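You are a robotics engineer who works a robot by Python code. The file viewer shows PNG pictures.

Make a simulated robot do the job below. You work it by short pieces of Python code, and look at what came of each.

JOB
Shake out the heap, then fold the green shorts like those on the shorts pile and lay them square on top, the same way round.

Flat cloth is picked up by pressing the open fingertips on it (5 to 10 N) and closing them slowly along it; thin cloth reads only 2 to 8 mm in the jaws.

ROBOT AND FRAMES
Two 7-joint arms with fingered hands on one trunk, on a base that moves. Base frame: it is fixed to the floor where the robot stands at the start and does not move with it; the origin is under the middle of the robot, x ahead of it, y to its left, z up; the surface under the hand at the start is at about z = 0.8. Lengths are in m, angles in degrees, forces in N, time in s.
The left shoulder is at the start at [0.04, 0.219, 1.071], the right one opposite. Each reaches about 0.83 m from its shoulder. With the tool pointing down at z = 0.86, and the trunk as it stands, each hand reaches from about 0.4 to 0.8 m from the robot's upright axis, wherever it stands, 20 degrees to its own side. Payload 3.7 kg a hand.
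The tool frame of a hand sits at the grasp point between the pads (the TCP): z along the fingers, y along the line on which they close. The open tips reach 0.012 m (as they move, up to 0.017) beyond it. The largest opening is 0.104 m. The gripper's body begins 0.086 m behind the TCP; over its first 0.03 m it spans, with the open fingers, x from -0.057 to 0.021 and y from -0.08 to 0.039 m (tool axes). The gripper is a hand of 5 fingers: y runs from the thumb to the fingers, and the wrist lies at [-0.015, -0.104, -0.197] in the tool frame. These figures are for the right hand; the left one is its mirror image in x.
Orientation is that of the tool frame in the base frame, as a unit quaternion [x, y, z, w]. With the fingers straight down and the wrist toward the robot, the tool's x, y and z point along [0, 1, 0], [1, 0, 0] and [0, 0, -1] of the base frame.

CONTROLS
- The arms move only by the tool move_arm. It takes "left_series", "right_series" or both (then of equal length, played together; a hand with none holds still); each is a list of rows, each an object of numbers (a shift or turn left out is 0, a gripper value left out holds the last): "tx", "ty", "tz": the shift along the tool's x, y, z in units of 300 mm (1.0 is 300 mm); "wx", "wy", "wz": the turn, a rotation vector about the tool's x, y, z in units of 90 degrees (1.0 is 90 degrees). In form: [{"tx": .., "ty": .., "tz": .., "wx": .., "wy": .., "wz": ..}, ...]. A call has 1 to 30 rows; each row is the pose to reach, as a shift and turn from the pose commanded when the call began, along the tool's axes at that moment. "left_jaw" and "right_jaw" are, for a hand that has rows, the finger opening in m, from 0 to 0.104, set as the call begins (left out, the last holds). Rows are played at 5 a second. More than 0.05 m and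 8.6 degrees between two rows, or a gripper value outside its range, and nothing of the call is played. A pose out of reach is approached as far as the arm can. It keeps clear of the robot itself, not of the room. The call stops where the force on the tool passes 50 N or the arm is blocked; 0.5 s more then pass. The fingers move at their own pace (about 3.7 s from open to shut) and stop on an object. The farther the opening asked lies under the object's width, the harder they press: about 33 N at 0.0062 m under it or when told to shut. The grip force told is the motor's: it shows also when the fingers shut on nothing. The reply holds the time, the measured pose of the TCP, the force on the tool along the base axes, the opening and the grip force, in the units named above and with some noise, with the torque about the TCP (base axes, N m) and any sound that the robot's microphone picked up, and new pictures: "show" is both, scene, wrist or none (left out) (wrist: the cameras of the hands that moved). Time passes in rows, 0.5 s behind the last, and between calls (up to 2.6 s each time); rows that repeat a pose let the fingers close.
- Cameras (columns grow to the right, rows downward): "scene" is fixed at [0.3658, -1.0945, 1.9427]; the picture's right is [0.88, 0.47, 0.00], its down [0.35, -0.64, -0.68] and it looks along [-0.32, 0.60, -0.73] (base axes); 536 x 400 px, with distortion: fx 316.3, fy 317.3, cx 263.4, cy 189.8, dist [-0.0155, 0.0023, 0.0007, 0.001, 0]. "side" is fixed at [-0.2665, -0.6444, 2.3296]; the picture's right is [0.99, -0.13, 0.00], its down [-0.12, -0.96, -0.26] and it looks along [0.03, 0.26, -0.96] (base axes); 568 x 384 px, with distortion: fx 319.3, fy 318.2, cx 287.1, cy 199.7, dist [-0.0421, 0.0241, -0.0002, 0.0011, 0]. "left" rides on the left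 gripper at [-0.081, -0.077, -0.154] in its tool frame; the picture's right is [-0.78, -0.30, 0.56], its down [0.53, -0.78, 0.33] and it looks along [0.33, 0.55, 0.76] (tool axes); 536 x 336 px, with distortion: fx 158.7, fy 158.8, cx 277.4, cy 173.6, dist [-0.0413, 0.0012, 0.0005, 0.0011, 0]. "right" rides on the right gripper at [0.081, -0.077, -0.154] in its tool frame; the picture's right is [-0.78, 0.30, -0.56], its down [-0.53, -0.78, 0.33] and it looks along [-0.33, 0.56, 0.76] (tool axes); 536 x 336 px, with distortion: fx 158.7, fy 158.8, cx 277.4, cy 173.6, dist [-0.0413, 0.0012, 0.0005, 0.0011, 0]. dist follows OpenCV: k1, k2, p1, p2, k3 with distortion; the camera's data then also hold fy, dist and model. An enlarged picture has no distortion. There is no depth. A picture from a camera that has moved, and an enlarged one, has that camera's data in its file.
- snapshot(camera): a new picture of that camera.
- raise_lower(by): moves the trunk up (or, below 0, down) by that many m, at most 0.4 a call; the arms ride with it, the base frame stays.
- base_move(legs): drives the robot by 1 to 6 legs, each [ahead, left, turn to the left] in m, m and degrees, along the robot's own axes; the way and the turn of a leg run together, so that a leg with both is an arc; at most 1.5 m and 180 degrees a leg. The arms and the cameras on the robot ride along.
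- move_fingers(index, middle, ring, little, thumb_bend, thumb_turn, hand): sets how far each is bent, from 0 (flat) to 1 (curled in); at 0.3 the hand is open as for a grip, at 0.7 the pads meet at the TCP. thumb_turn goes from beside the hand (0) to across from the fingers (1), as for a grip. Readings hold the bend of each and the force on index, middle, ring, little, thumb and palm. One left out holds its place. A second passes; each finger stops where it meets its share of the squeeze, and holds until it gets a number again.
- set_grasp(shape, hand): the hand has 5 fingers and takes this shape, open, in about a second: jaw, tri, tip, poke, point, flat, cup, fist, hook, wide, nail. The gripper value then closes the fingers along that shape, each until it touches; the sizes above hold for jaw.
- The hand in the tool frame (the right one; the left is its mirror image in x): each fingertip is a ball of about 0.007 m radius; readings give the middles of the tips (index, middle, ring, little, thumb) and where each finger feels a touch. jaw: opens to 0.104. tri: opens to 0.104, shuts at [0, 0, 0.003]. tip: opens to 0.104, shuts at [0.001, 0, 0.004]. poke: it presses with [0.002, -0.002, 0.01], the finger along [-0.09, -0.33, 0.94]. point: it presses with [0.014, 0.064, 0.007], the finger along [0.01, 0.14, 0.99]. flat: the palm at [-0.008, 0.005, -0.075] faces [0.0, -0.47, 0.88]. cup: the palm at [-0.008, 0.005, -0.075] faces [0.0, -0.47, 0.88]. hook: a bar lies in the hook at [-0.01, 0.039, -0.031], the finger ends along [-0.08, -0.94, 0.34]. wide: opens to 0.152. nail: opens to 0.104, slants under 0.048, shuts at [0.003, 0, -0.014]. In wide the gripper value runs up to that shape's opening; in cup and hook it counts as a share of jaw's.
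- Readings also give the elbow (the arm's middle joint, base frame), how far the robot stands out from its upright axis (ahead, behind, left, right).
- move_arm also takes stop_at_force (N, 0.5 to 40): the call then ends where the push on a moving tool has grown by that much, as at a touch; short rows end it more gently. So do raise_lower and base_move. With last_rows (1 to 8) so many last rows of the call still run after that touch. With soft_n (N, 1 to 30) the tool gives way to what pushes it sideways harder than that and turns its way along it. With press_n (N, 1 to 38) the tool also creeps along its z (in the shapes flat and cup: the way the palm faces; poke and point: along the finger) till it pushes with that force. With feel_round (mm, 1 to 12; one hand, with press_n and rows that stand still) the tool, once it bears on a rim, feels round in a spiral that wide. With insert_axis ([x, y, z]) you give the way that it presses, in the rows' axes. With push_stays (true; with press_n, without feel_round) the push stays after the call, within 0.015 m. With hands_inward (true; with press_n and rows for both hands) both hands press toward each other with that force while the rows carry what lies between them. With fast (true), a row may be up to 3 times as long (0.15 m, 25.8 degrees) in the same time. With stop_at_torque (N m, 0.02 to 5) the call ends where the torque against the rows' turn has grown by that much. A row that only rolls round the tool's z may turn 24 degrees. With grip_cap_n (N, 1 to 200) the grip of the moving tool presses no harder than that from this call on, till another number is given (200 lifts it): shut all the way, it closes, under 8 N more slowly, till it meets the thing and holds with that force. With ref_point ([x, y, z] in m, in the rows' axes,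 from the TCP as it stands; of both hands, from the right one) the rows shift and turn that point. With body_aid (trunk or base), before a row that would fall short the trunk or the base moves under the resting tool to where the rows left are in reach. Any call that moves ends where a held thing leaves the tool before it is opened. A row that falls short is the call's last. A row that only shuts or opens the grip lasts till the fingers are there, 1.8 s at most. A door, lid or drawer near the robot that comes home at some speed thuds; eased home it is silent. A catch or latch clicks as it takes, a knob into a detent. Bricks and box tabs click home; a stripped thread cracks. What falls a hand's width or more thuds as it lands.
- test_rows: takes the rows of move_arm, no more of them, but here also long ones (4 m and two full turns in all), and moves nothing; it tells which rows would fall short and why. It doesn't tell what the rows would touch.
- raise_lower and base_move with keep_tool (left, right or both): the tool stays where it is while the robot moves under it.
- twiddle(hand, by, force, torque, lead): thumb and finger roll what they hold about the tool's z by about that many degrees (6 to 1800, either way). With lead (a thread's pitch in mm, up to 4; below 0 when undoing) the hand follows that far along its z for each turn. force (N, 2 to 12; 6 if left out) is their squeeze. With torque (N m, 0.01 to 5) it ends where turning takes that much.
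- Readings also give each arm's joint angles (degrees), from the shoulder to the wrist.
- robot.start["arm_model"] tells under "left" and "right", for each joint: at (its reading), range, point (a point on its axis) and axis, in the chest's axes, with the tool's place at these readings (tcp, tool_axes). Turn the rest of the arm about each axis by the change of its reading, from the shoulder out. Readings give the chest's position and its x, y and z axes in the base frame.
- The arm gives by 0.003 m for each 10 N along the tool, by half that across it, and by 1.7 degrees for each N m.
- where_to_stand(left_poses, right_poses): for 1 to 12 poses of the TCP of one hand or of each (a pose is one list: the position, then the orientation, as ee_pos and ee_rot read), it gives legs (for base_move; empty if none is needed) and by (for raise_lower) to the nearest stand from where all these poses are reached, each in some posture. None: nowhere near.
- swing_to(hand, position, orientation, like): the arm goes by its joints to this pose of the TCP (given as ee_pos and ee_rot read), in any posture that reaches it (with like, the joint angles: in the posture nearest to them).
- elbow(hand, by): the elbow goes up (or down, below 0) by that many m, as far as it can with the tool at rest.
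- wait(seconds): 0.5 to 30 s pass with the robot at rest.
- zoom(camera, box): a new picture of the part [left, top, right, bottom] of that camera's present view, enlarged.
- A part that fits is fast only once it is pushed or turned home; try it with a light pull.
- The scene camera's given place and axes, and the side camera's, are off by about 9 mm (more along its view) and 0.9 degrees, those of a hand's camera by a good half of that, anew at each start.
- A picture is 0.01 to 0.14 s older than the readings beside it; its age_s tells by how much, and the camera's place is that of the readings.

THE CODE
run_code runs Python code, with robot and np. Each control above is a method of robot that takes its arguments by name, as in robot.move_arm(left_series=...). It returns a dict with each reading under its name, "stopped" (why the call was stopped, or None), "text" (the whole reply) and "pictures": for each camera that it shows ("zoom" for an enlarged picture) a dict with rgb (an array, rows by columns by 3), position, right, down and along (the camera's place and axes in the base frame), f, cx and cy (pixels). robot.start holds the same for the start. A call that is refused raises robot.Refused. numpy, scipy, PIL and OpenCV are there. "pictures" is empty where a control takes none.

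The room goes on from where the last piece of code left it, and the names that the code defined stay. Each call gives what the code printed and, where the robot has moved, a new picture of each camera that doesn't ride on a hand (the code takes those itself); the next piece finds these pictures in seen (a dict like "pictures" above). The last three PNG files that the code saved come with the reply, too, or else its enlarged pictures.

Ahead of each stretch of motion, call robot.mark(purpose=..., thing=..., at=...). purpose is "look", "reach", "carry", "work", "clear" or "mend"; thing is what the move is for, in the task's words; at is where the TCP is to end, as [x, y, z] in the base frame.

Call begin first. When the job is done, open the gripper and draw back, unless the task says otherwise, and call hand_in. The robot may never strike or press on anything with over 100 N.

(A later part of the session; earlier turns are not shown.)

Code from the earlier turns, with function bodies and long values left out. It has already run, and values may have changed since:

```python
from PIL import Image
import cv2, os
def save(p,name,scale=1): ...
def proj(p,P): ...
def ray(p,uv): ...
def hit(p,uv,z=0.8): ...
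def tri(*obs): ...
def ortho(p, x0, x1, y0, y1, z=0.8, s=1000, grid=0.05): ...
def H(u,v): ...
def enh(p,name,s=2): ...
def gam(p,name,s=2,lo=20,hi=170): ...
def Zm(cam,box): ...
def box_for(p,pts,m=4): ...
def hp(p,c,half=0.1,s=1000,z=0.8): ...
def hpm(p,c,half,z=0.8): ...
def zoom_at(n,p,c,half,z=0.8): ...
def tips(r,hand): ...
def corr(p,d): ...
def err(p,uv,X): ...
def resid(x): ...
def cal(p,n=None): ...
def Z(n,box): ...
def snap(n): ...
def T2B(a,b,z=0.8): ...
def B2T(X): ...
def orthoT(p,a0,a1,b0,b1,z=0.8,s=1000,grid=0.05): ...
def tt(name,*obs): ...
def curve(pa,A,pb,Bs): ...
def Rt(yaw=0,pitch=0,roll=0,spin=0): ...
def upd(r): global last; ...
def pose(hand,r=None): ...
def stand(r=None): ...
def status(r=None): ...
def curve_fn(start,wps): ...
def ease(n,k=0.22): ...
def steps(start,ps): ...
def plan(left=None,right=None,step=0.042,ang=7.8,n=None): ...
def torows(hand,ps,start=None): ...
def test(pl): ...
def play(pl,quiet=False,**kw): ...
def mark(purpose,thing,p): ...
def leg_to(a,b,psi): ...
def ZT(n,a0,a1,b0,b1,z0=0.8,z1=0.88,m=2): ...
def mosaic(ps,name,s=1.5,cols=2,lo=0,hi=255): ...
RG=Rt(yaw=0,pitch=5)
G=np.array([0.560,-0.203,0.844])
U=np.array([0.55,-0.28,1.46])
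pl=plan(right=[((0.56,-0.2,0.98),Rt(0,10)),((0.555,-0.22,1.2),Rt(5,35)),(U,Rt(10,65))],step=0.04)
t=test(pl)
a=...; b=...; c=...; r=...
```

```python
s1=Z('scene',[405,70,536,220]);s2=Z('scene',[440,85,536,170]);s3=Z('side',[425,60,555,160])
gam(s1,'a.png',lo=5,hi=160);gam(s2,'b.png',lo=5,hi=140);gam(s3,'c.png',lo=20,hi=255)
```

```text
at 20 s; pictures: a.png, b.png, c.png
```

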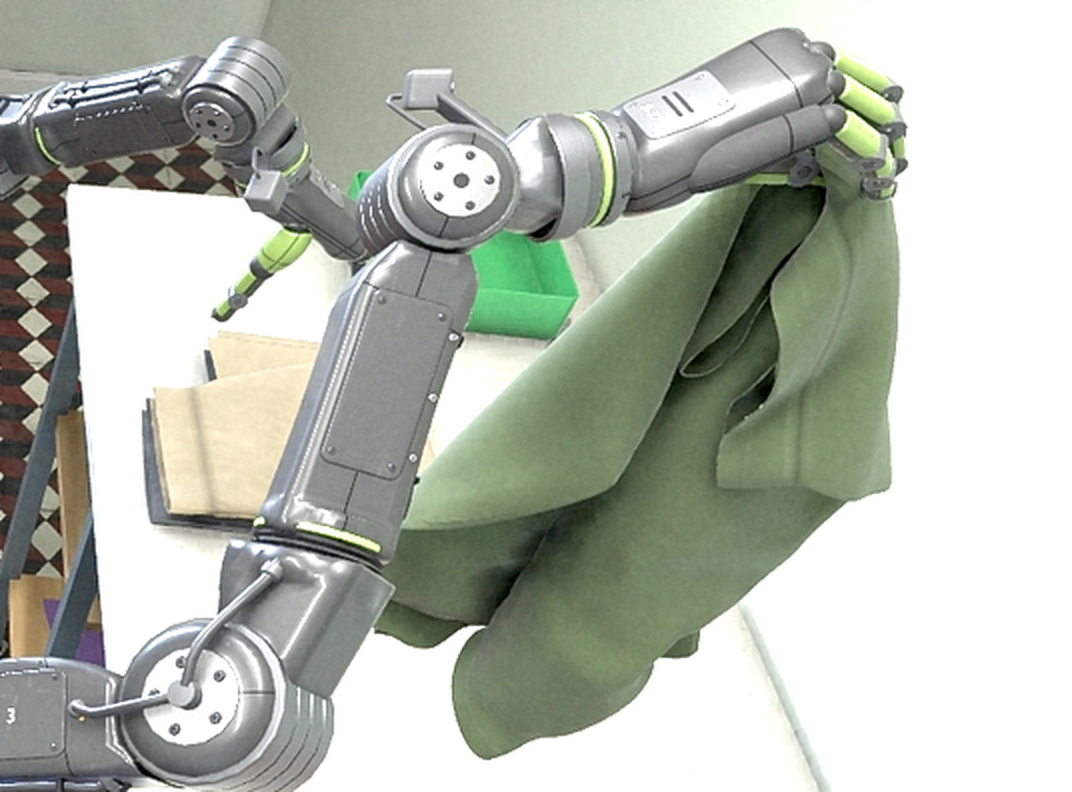

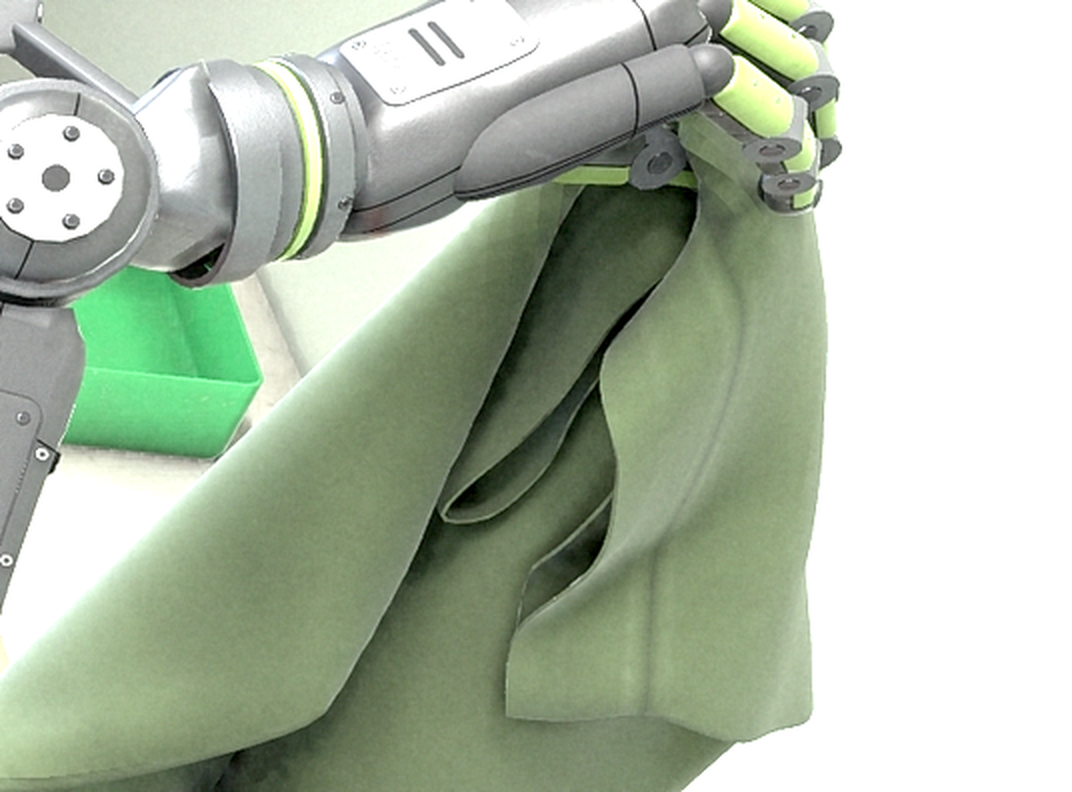

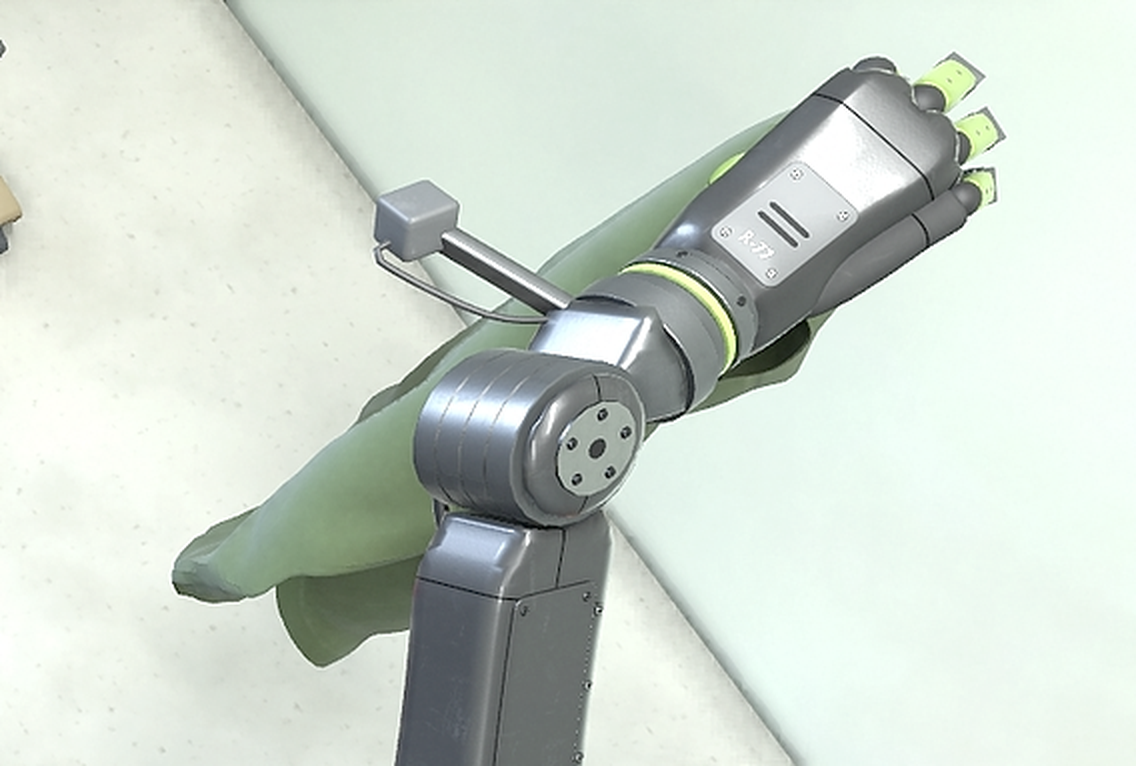

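```python
def hitb(p,uv,b):
    r=B2T(ray(p,uv));o=B2T(p['position']);return o+r*(b-o[1])/r[1]
for nm,uv in dict(waist_end=(505,715),groove_end=(648,715),right_end=(810,720),loop=(445,515),hemc=(328,712),open=(520,620)).items():
    print(nm,[hitb(s2,H(*uv),b).round(3) for b in(-0.34,-0.28,-0.22)])
print('low',[hitb(s1,H(487,757),b).round(3) for b in(-0.34,-0.28,-0.22)])
tt('low',(s1,(487,757)),(s3,(322,665)))
tt('waist end?',(s2,(505,715)),(s3,(800,375)))
tt('waist end?',(s2,(810,720)),(s3,(800,375)))
s4=Z('right',[150,170,340,336]);s5=Z('left',[390,0,536,60]);s6=Z('side',[490,80,535,125])
gam(s4,'a.png',lo=0,hi=120);gam(s5,'b.png',lo=0,hi=200);gam(s6,'c.png',lo=20,hi=200)
```

```text
waist_end [array([ 0.55 , -0.34 ,  1.275]), array([ 0.591, -0.28 ,  1.226]), array([ 0.632, -0.22 ,  1.177])]
groove_end [array([ 0.592, -0.34 ,  1.281]), array([ 0.636, -0.28 ,  1.232]), array([ 0.68 , -0.22 ,  1.184])]
right_end [array([ 0.64 , -0.34 ,  1.285]), array([ 0.687, -0.28 ,  1.237]), array([ 0.735, -0.22 ,  1.189])]
loop [array([ 0.495, -0.34 ,  1.354]), array([ 0.532, -0.28 ,  1.31 ]), array([ 0.569, -0.22 ,  1.267])]
hemc [array([ 0.497, -0.34 ,  1.27 ]), array([ 0.534, -0.28 ,  1.22 ]), array([ 0.571, -0.22 ,  1.171])]
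open [array([ 0.536, -0.34 ,  1.315]), array([ 0.576, -0.28 ,  1.269]), array([ 0.616, -0.22 ,  1.223])]
low [array([ 0.525, -0.34 ,  1.012]), array([ 0.564, -0.28 ,  0.943]), array([ 0.603, -0.22 ,  0.875])]
low [ 0.5444 -0.3071  0.9724] [0.0025 0.0025]
waist end? [ 0.5642 -0.3415  1.297 ] [0.0247 0.0247]
waist end? [ 0.6421 -0.3286  1.269 ] [0.0098 0.0098]
at 20 s; pictures: a.png, b.png, c.png
```

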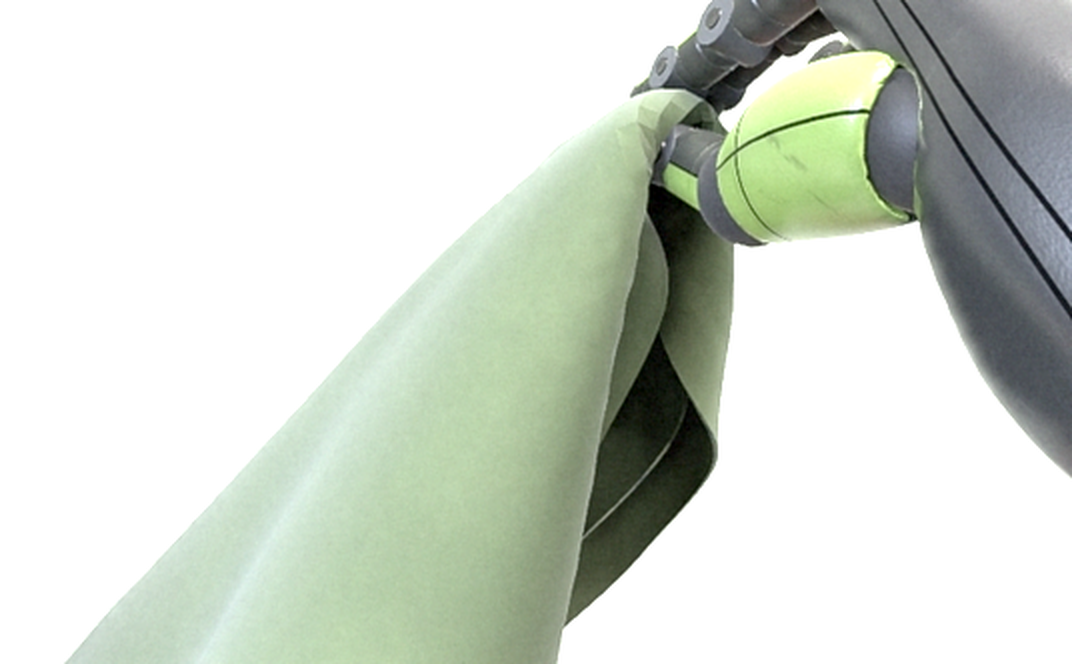

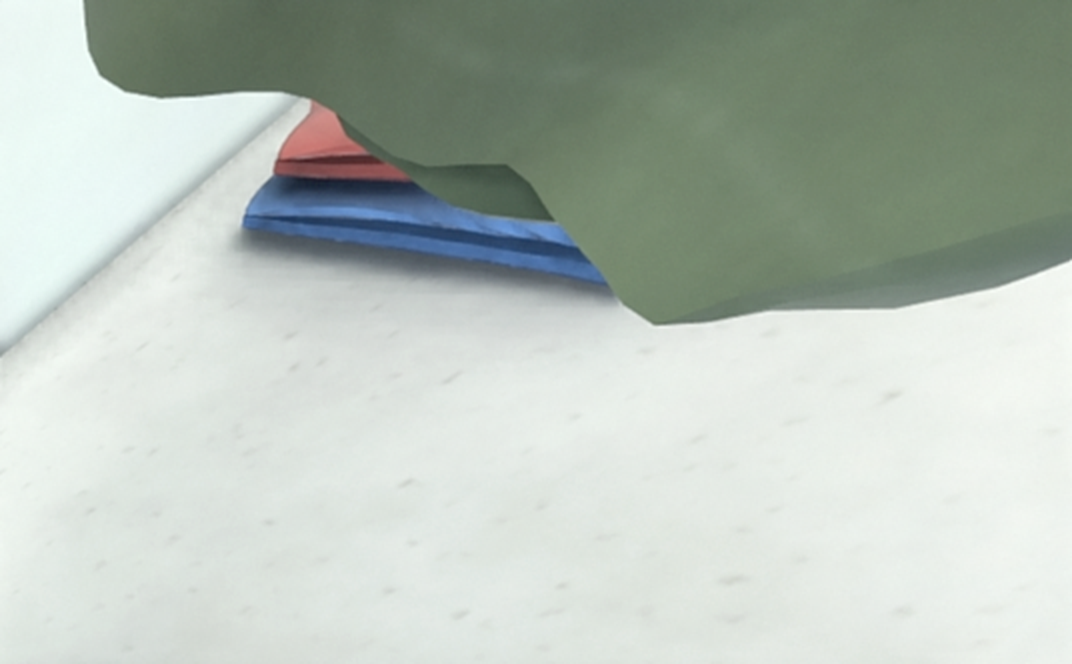

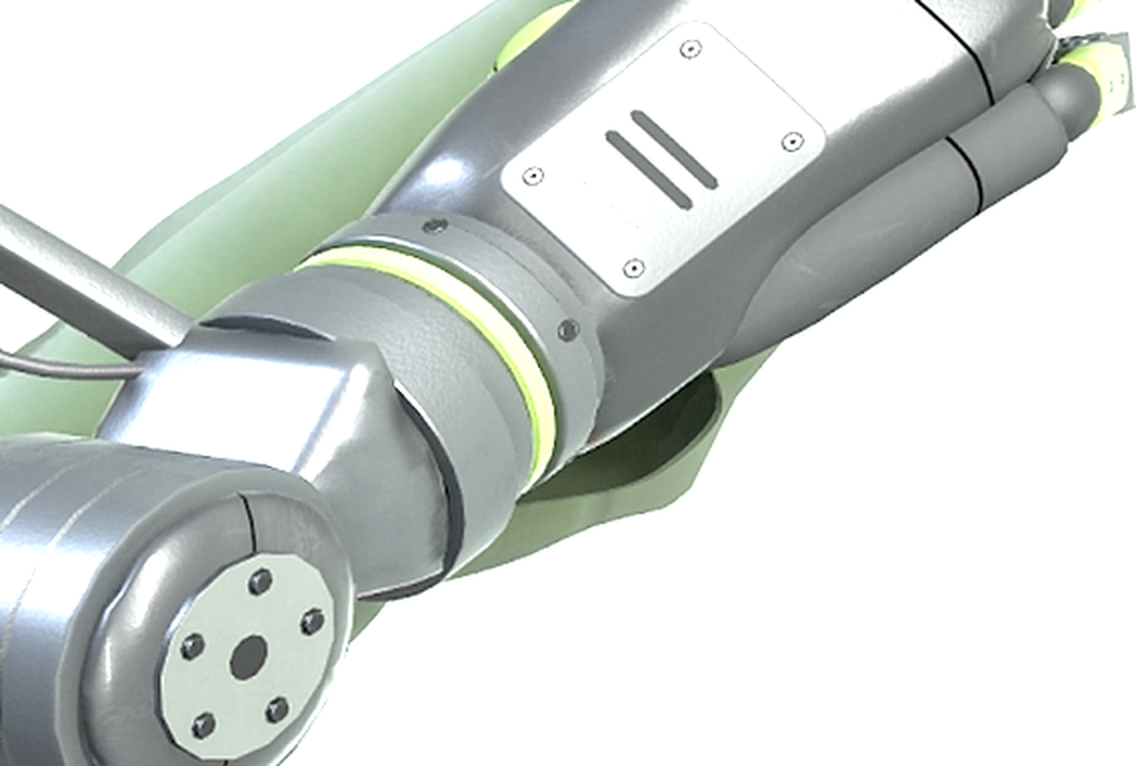

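```python
t1=Z('scene',[465,88,536,140]);t2=Z('scene',[465,125,536,177]);t3=Z('scene',[410,140,510,215])
def enh2(p,name,s=2,k=5,hi=150):
    a=np.asarray(p['rgb']).astype(np.float32)
    a=cv2.resize(a,None,fx=s,fy=s,interpolation=cv2.INTER_CUBIC)
    g=np.log(a[...,1]+8);d=cv2.GaussianBlur(g,(0,0),2.0)-cv2.GaussianBlur(g,(0,0),14)
    o=np.clip(np.clip(a/hi,0,1)**0.65*210*np.exp(np.clip(d*k,-0.6,0.35))[...,None],0,255).astype(np.uint8)
    Image.fromarray(o).save(name)
enh2(t1,'a.png');enh2(t2,'b.png');enh2(t3,'c.png')
```

```text
at 20 s; pictures: a.png, b.png, c.png
```

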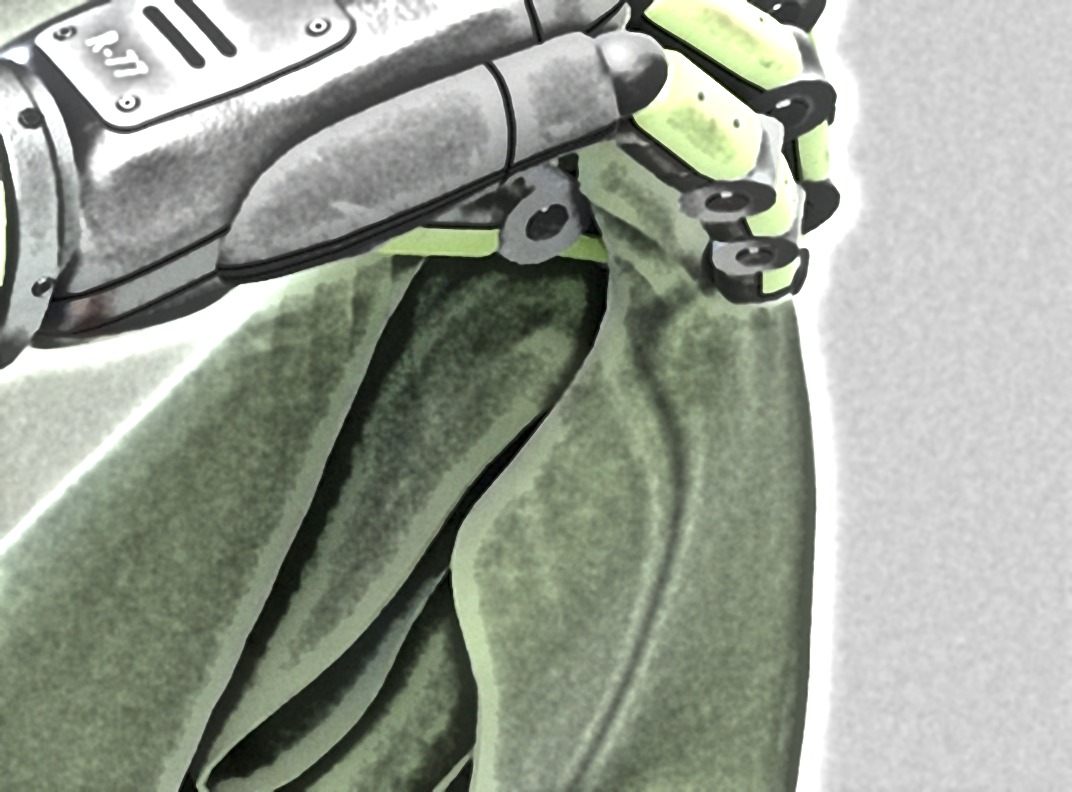

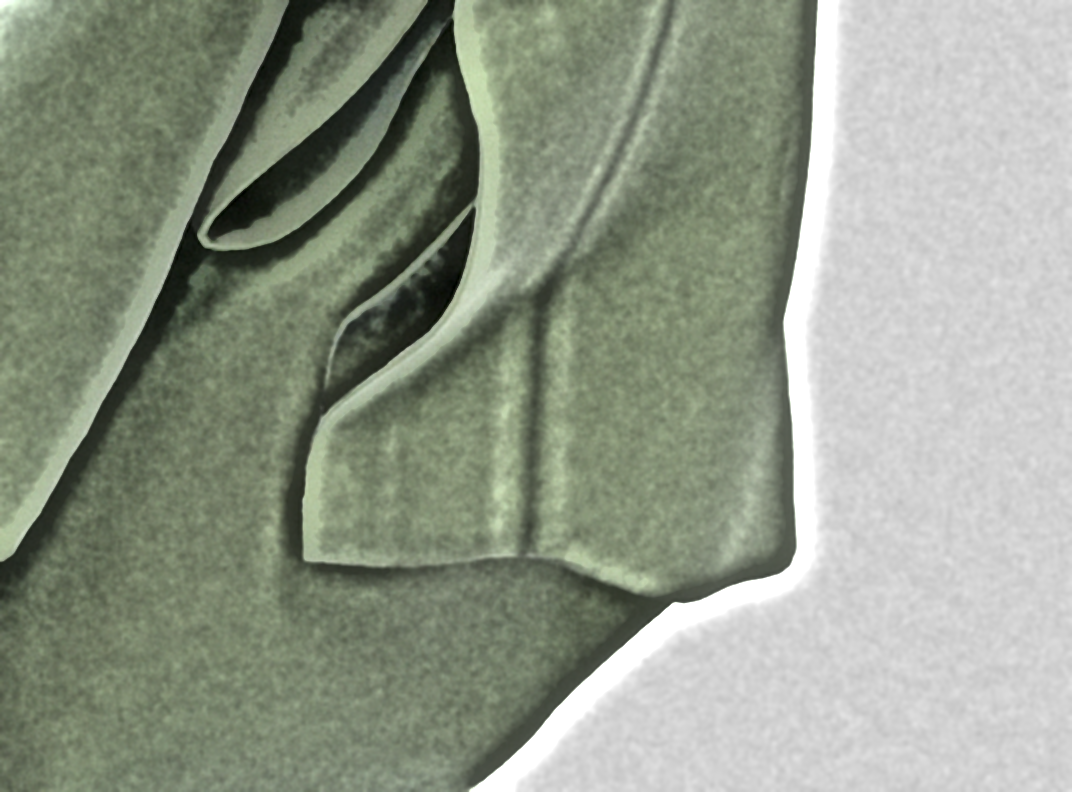

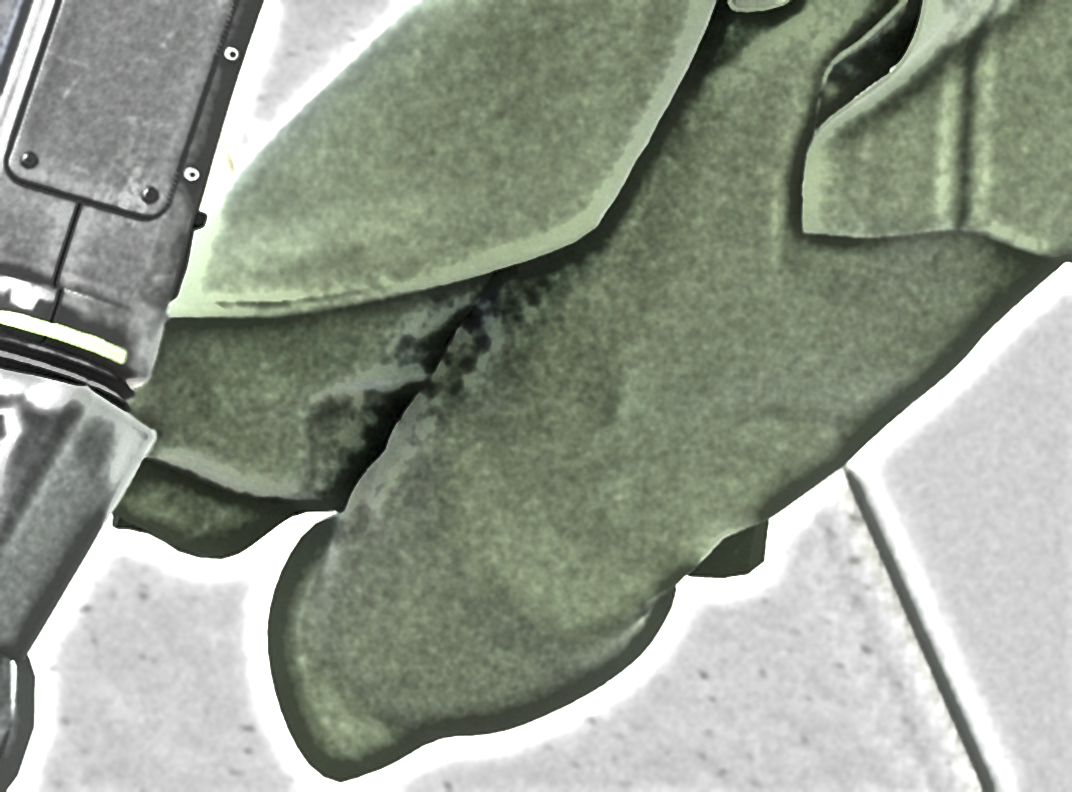

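```python
t4=Z('right',[235,175,315,225]);t5=Z('right',[200,215,330,336]);t6=Z('right',[90,190,300,336])
enh2(t4,'a.png',k=2,hi=110);enh2(t5,'b.png',k=3,hi=90);enh2(t6,'c.png',k=6,hi=130)
```

```text
at 20 s; pictures: a.png, b.png, c.png
```

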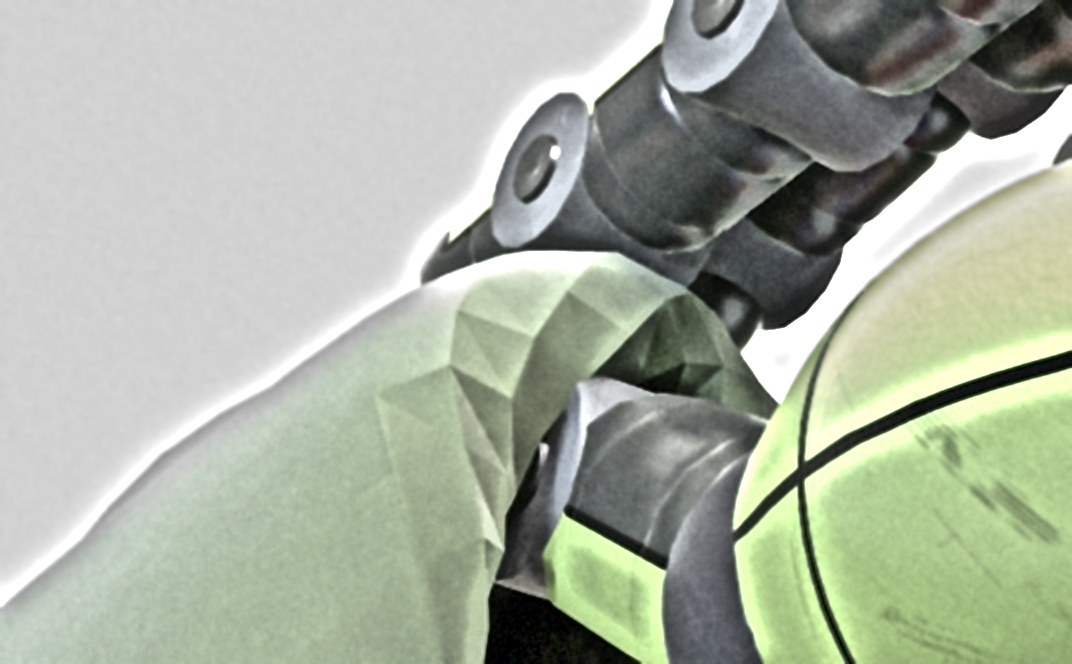

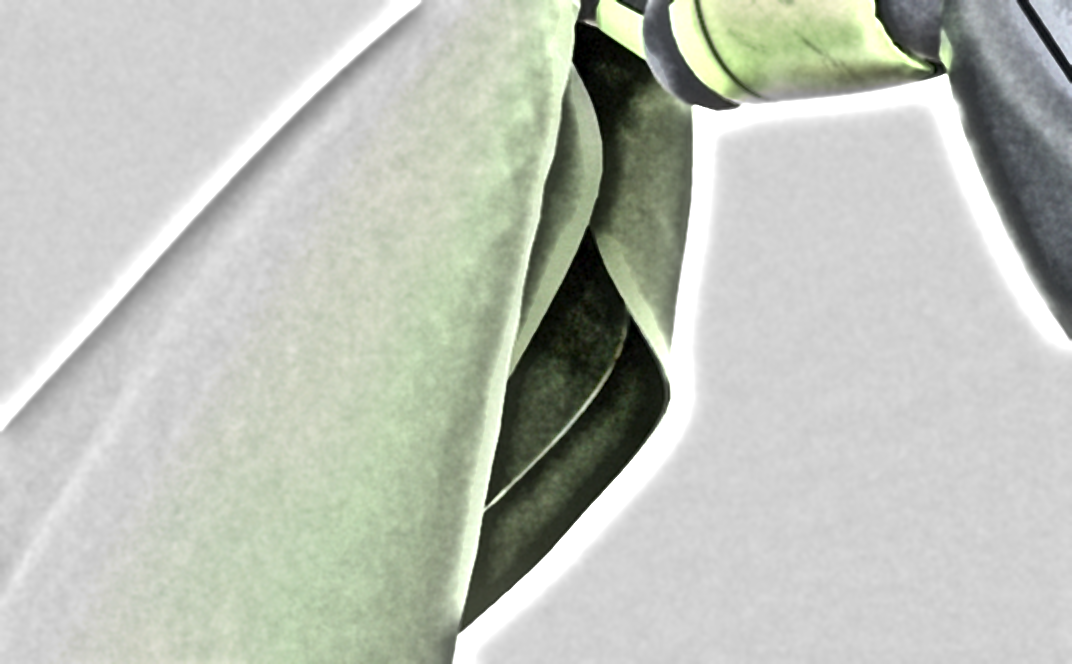

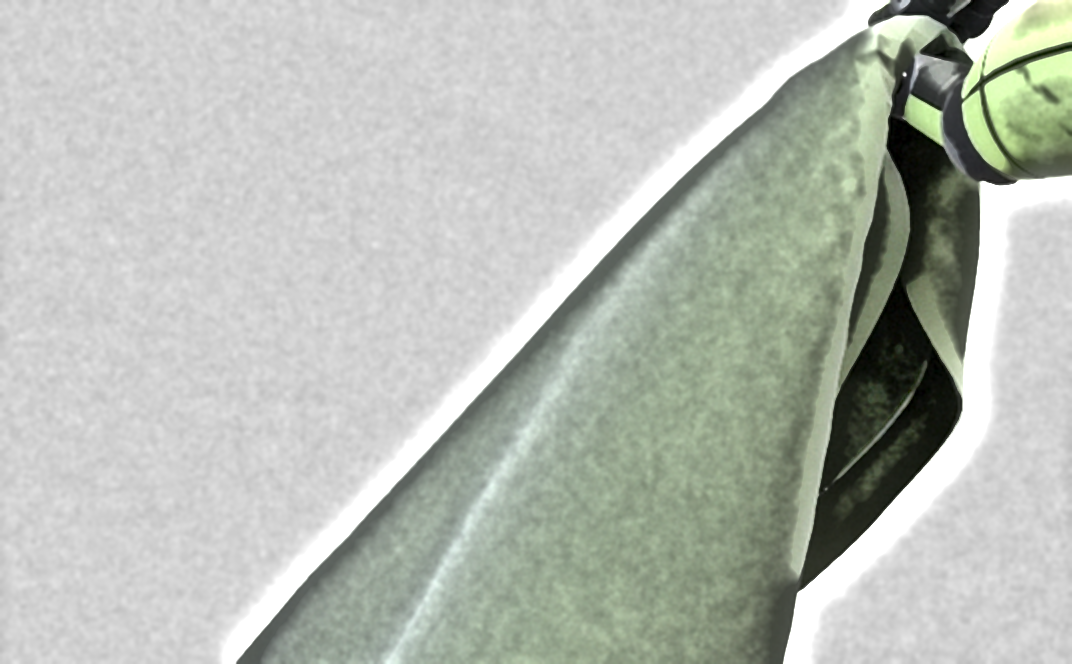

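```python
p0,Rr=pose('right')
dn=(p0+[0,-0.05,-0.125],Rt(10,55));up=(p0+[0,0.0,0.0],Rt(10,65))
pl={'right':[dn,dn,up,up,dn,dn,up,up,dn,dn,up,up,up]}
mark('work','shake out the heap',p0)
r=play(pl,fast=True)
s1=Z('scene',[395,70,536,240]);s3=Z('side',[425,60,555,160])
enh2(s1,'a.png',k=2);gam(s3,'b.png',lo=20,hi=255)
```

```text
rows 13
t 23.3 stopped None stand [-0.028 -0.222 -0.2  ] chest z 1.0706
  left [0.4325 0.0882 1.0638] z [-0.01 -0.01 -1.  ] y [ 1.   -0.   -0.01] F [ 0.2 -0.2  0.3] w 0.1036 g 0.1 ff [0.0, 0.0, 0.1, 0.0, 0.0, 0.0] elbow [0.16 0.27 1.09] q [94.7, 64.7, -56.8, 109.0, 79.1, -97.8, 39.9]
  right [ 0.5476 -0.2797  1.4601] z [ 0.89  0.16 -0.42] y [0.41 0.07 0.91] F [3.  0.8 0.1] w 0.0 g 33.0 ff [0.0, 0.0, 0.1, 0.0, 0.0, 0.0] elbow [ 0.25 -0.54  1.25] q [125.1, 20.6, -65.0, 75.7, -141.9, 62.6, -129.2]
["right joints allow a turn about the tool's z of: [80.0, -30.0]"]
at 24 s; pictures: scene, side, a.png, b.png
```

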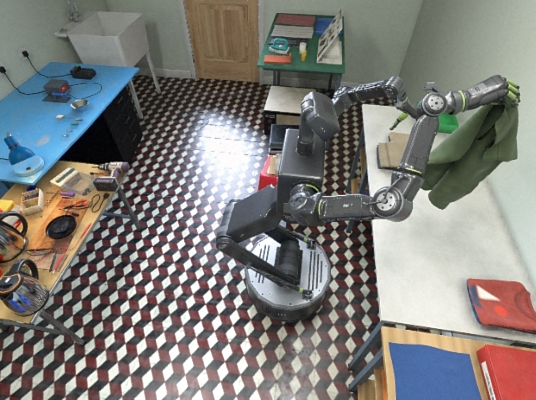

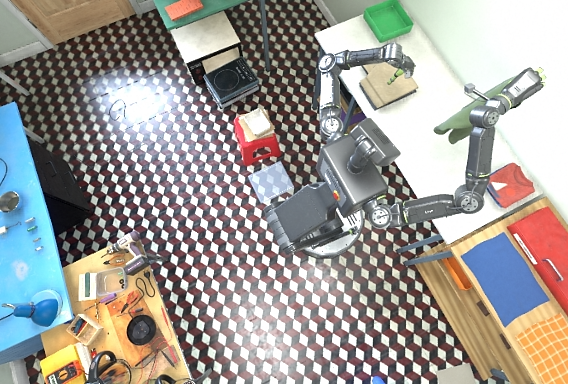

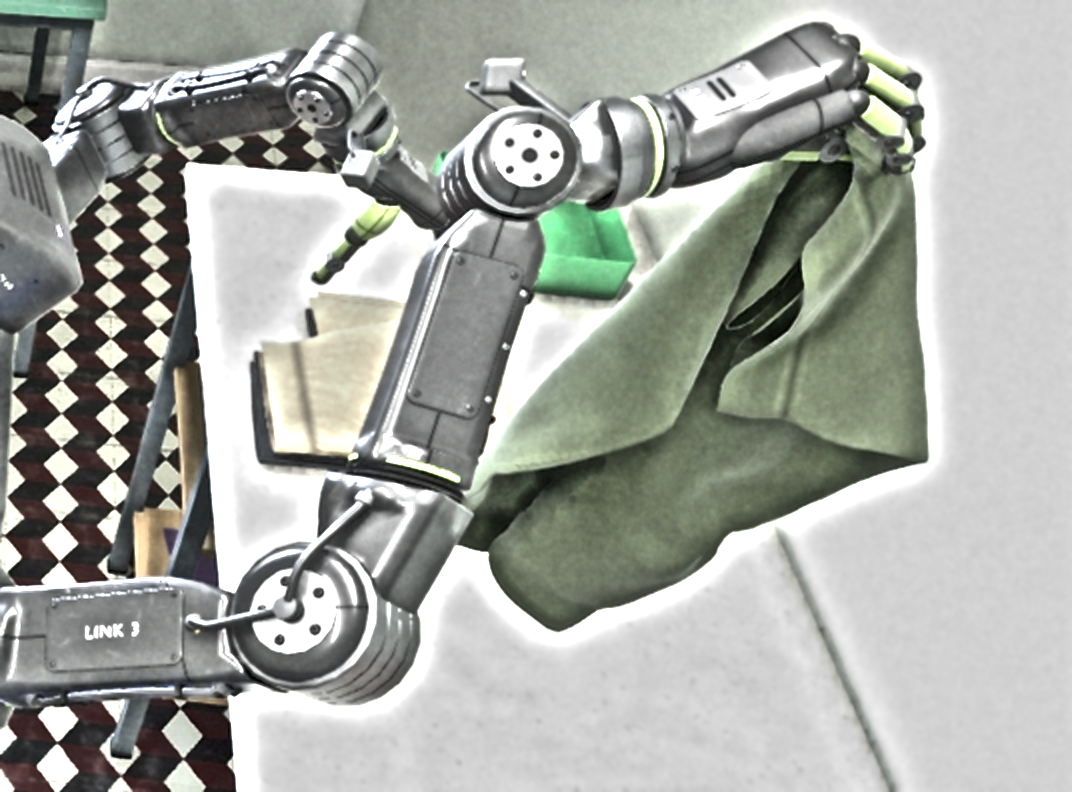

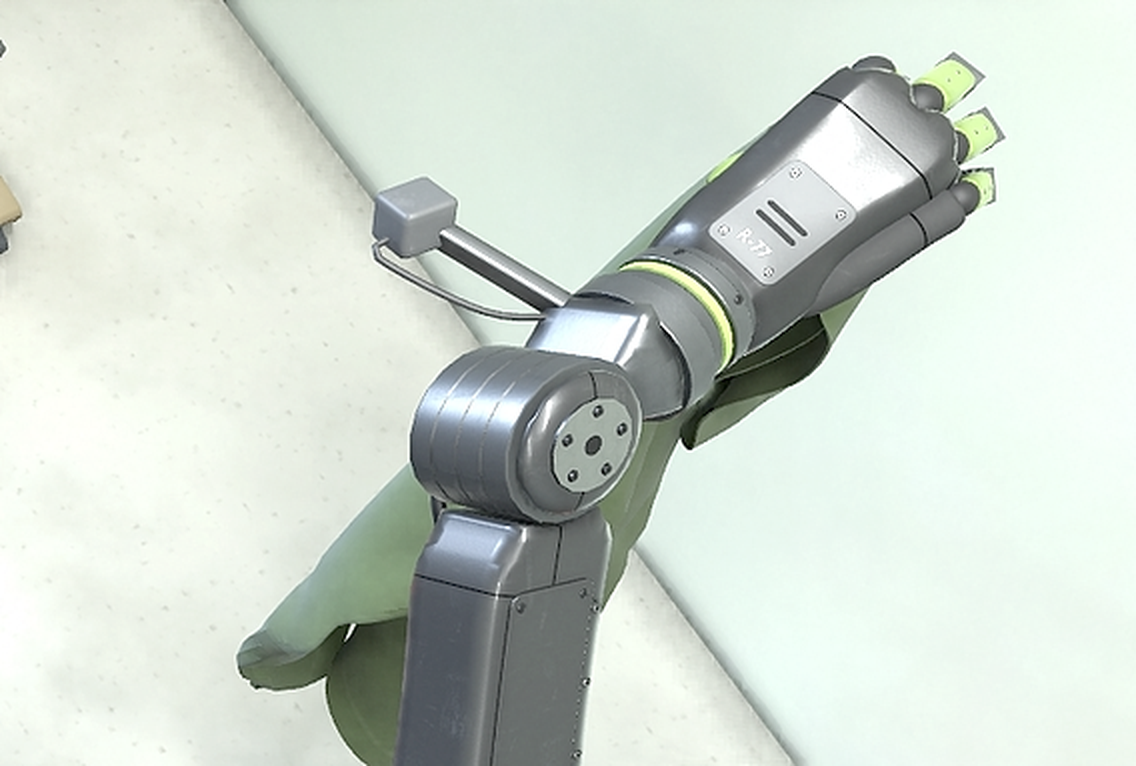

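```python
s1=Z('scene',[395,70,536,240]);s2=Z('scene',[455,95,536,175]);s3=Z('side',[475,80,535,130])
enh2(s1,'a.png',k=2);enh2(s2,'b.png',k=3);enh2(s3,'c.png',k=2,hi=200)
```

```text
code23:6: RuntimeWarning: invalid value encountered in log
  g=np.log(a[...,1]+8);d=cv2.GaussianBlur(g,(0,0),2.0)-cv2.GaussianBlur(g,(0,0),14)
code23:7: RuntimeWarning: invalid value encountered in cast
  o=np.clip(np.clip(a/hi,0,1)**0.65*210*np.exp(np.clip(d*k,-0.6,0.35))[...,None],0,255).astype(np.uint8)
at 28 s; pictures: a.png, b.png, c.png
```

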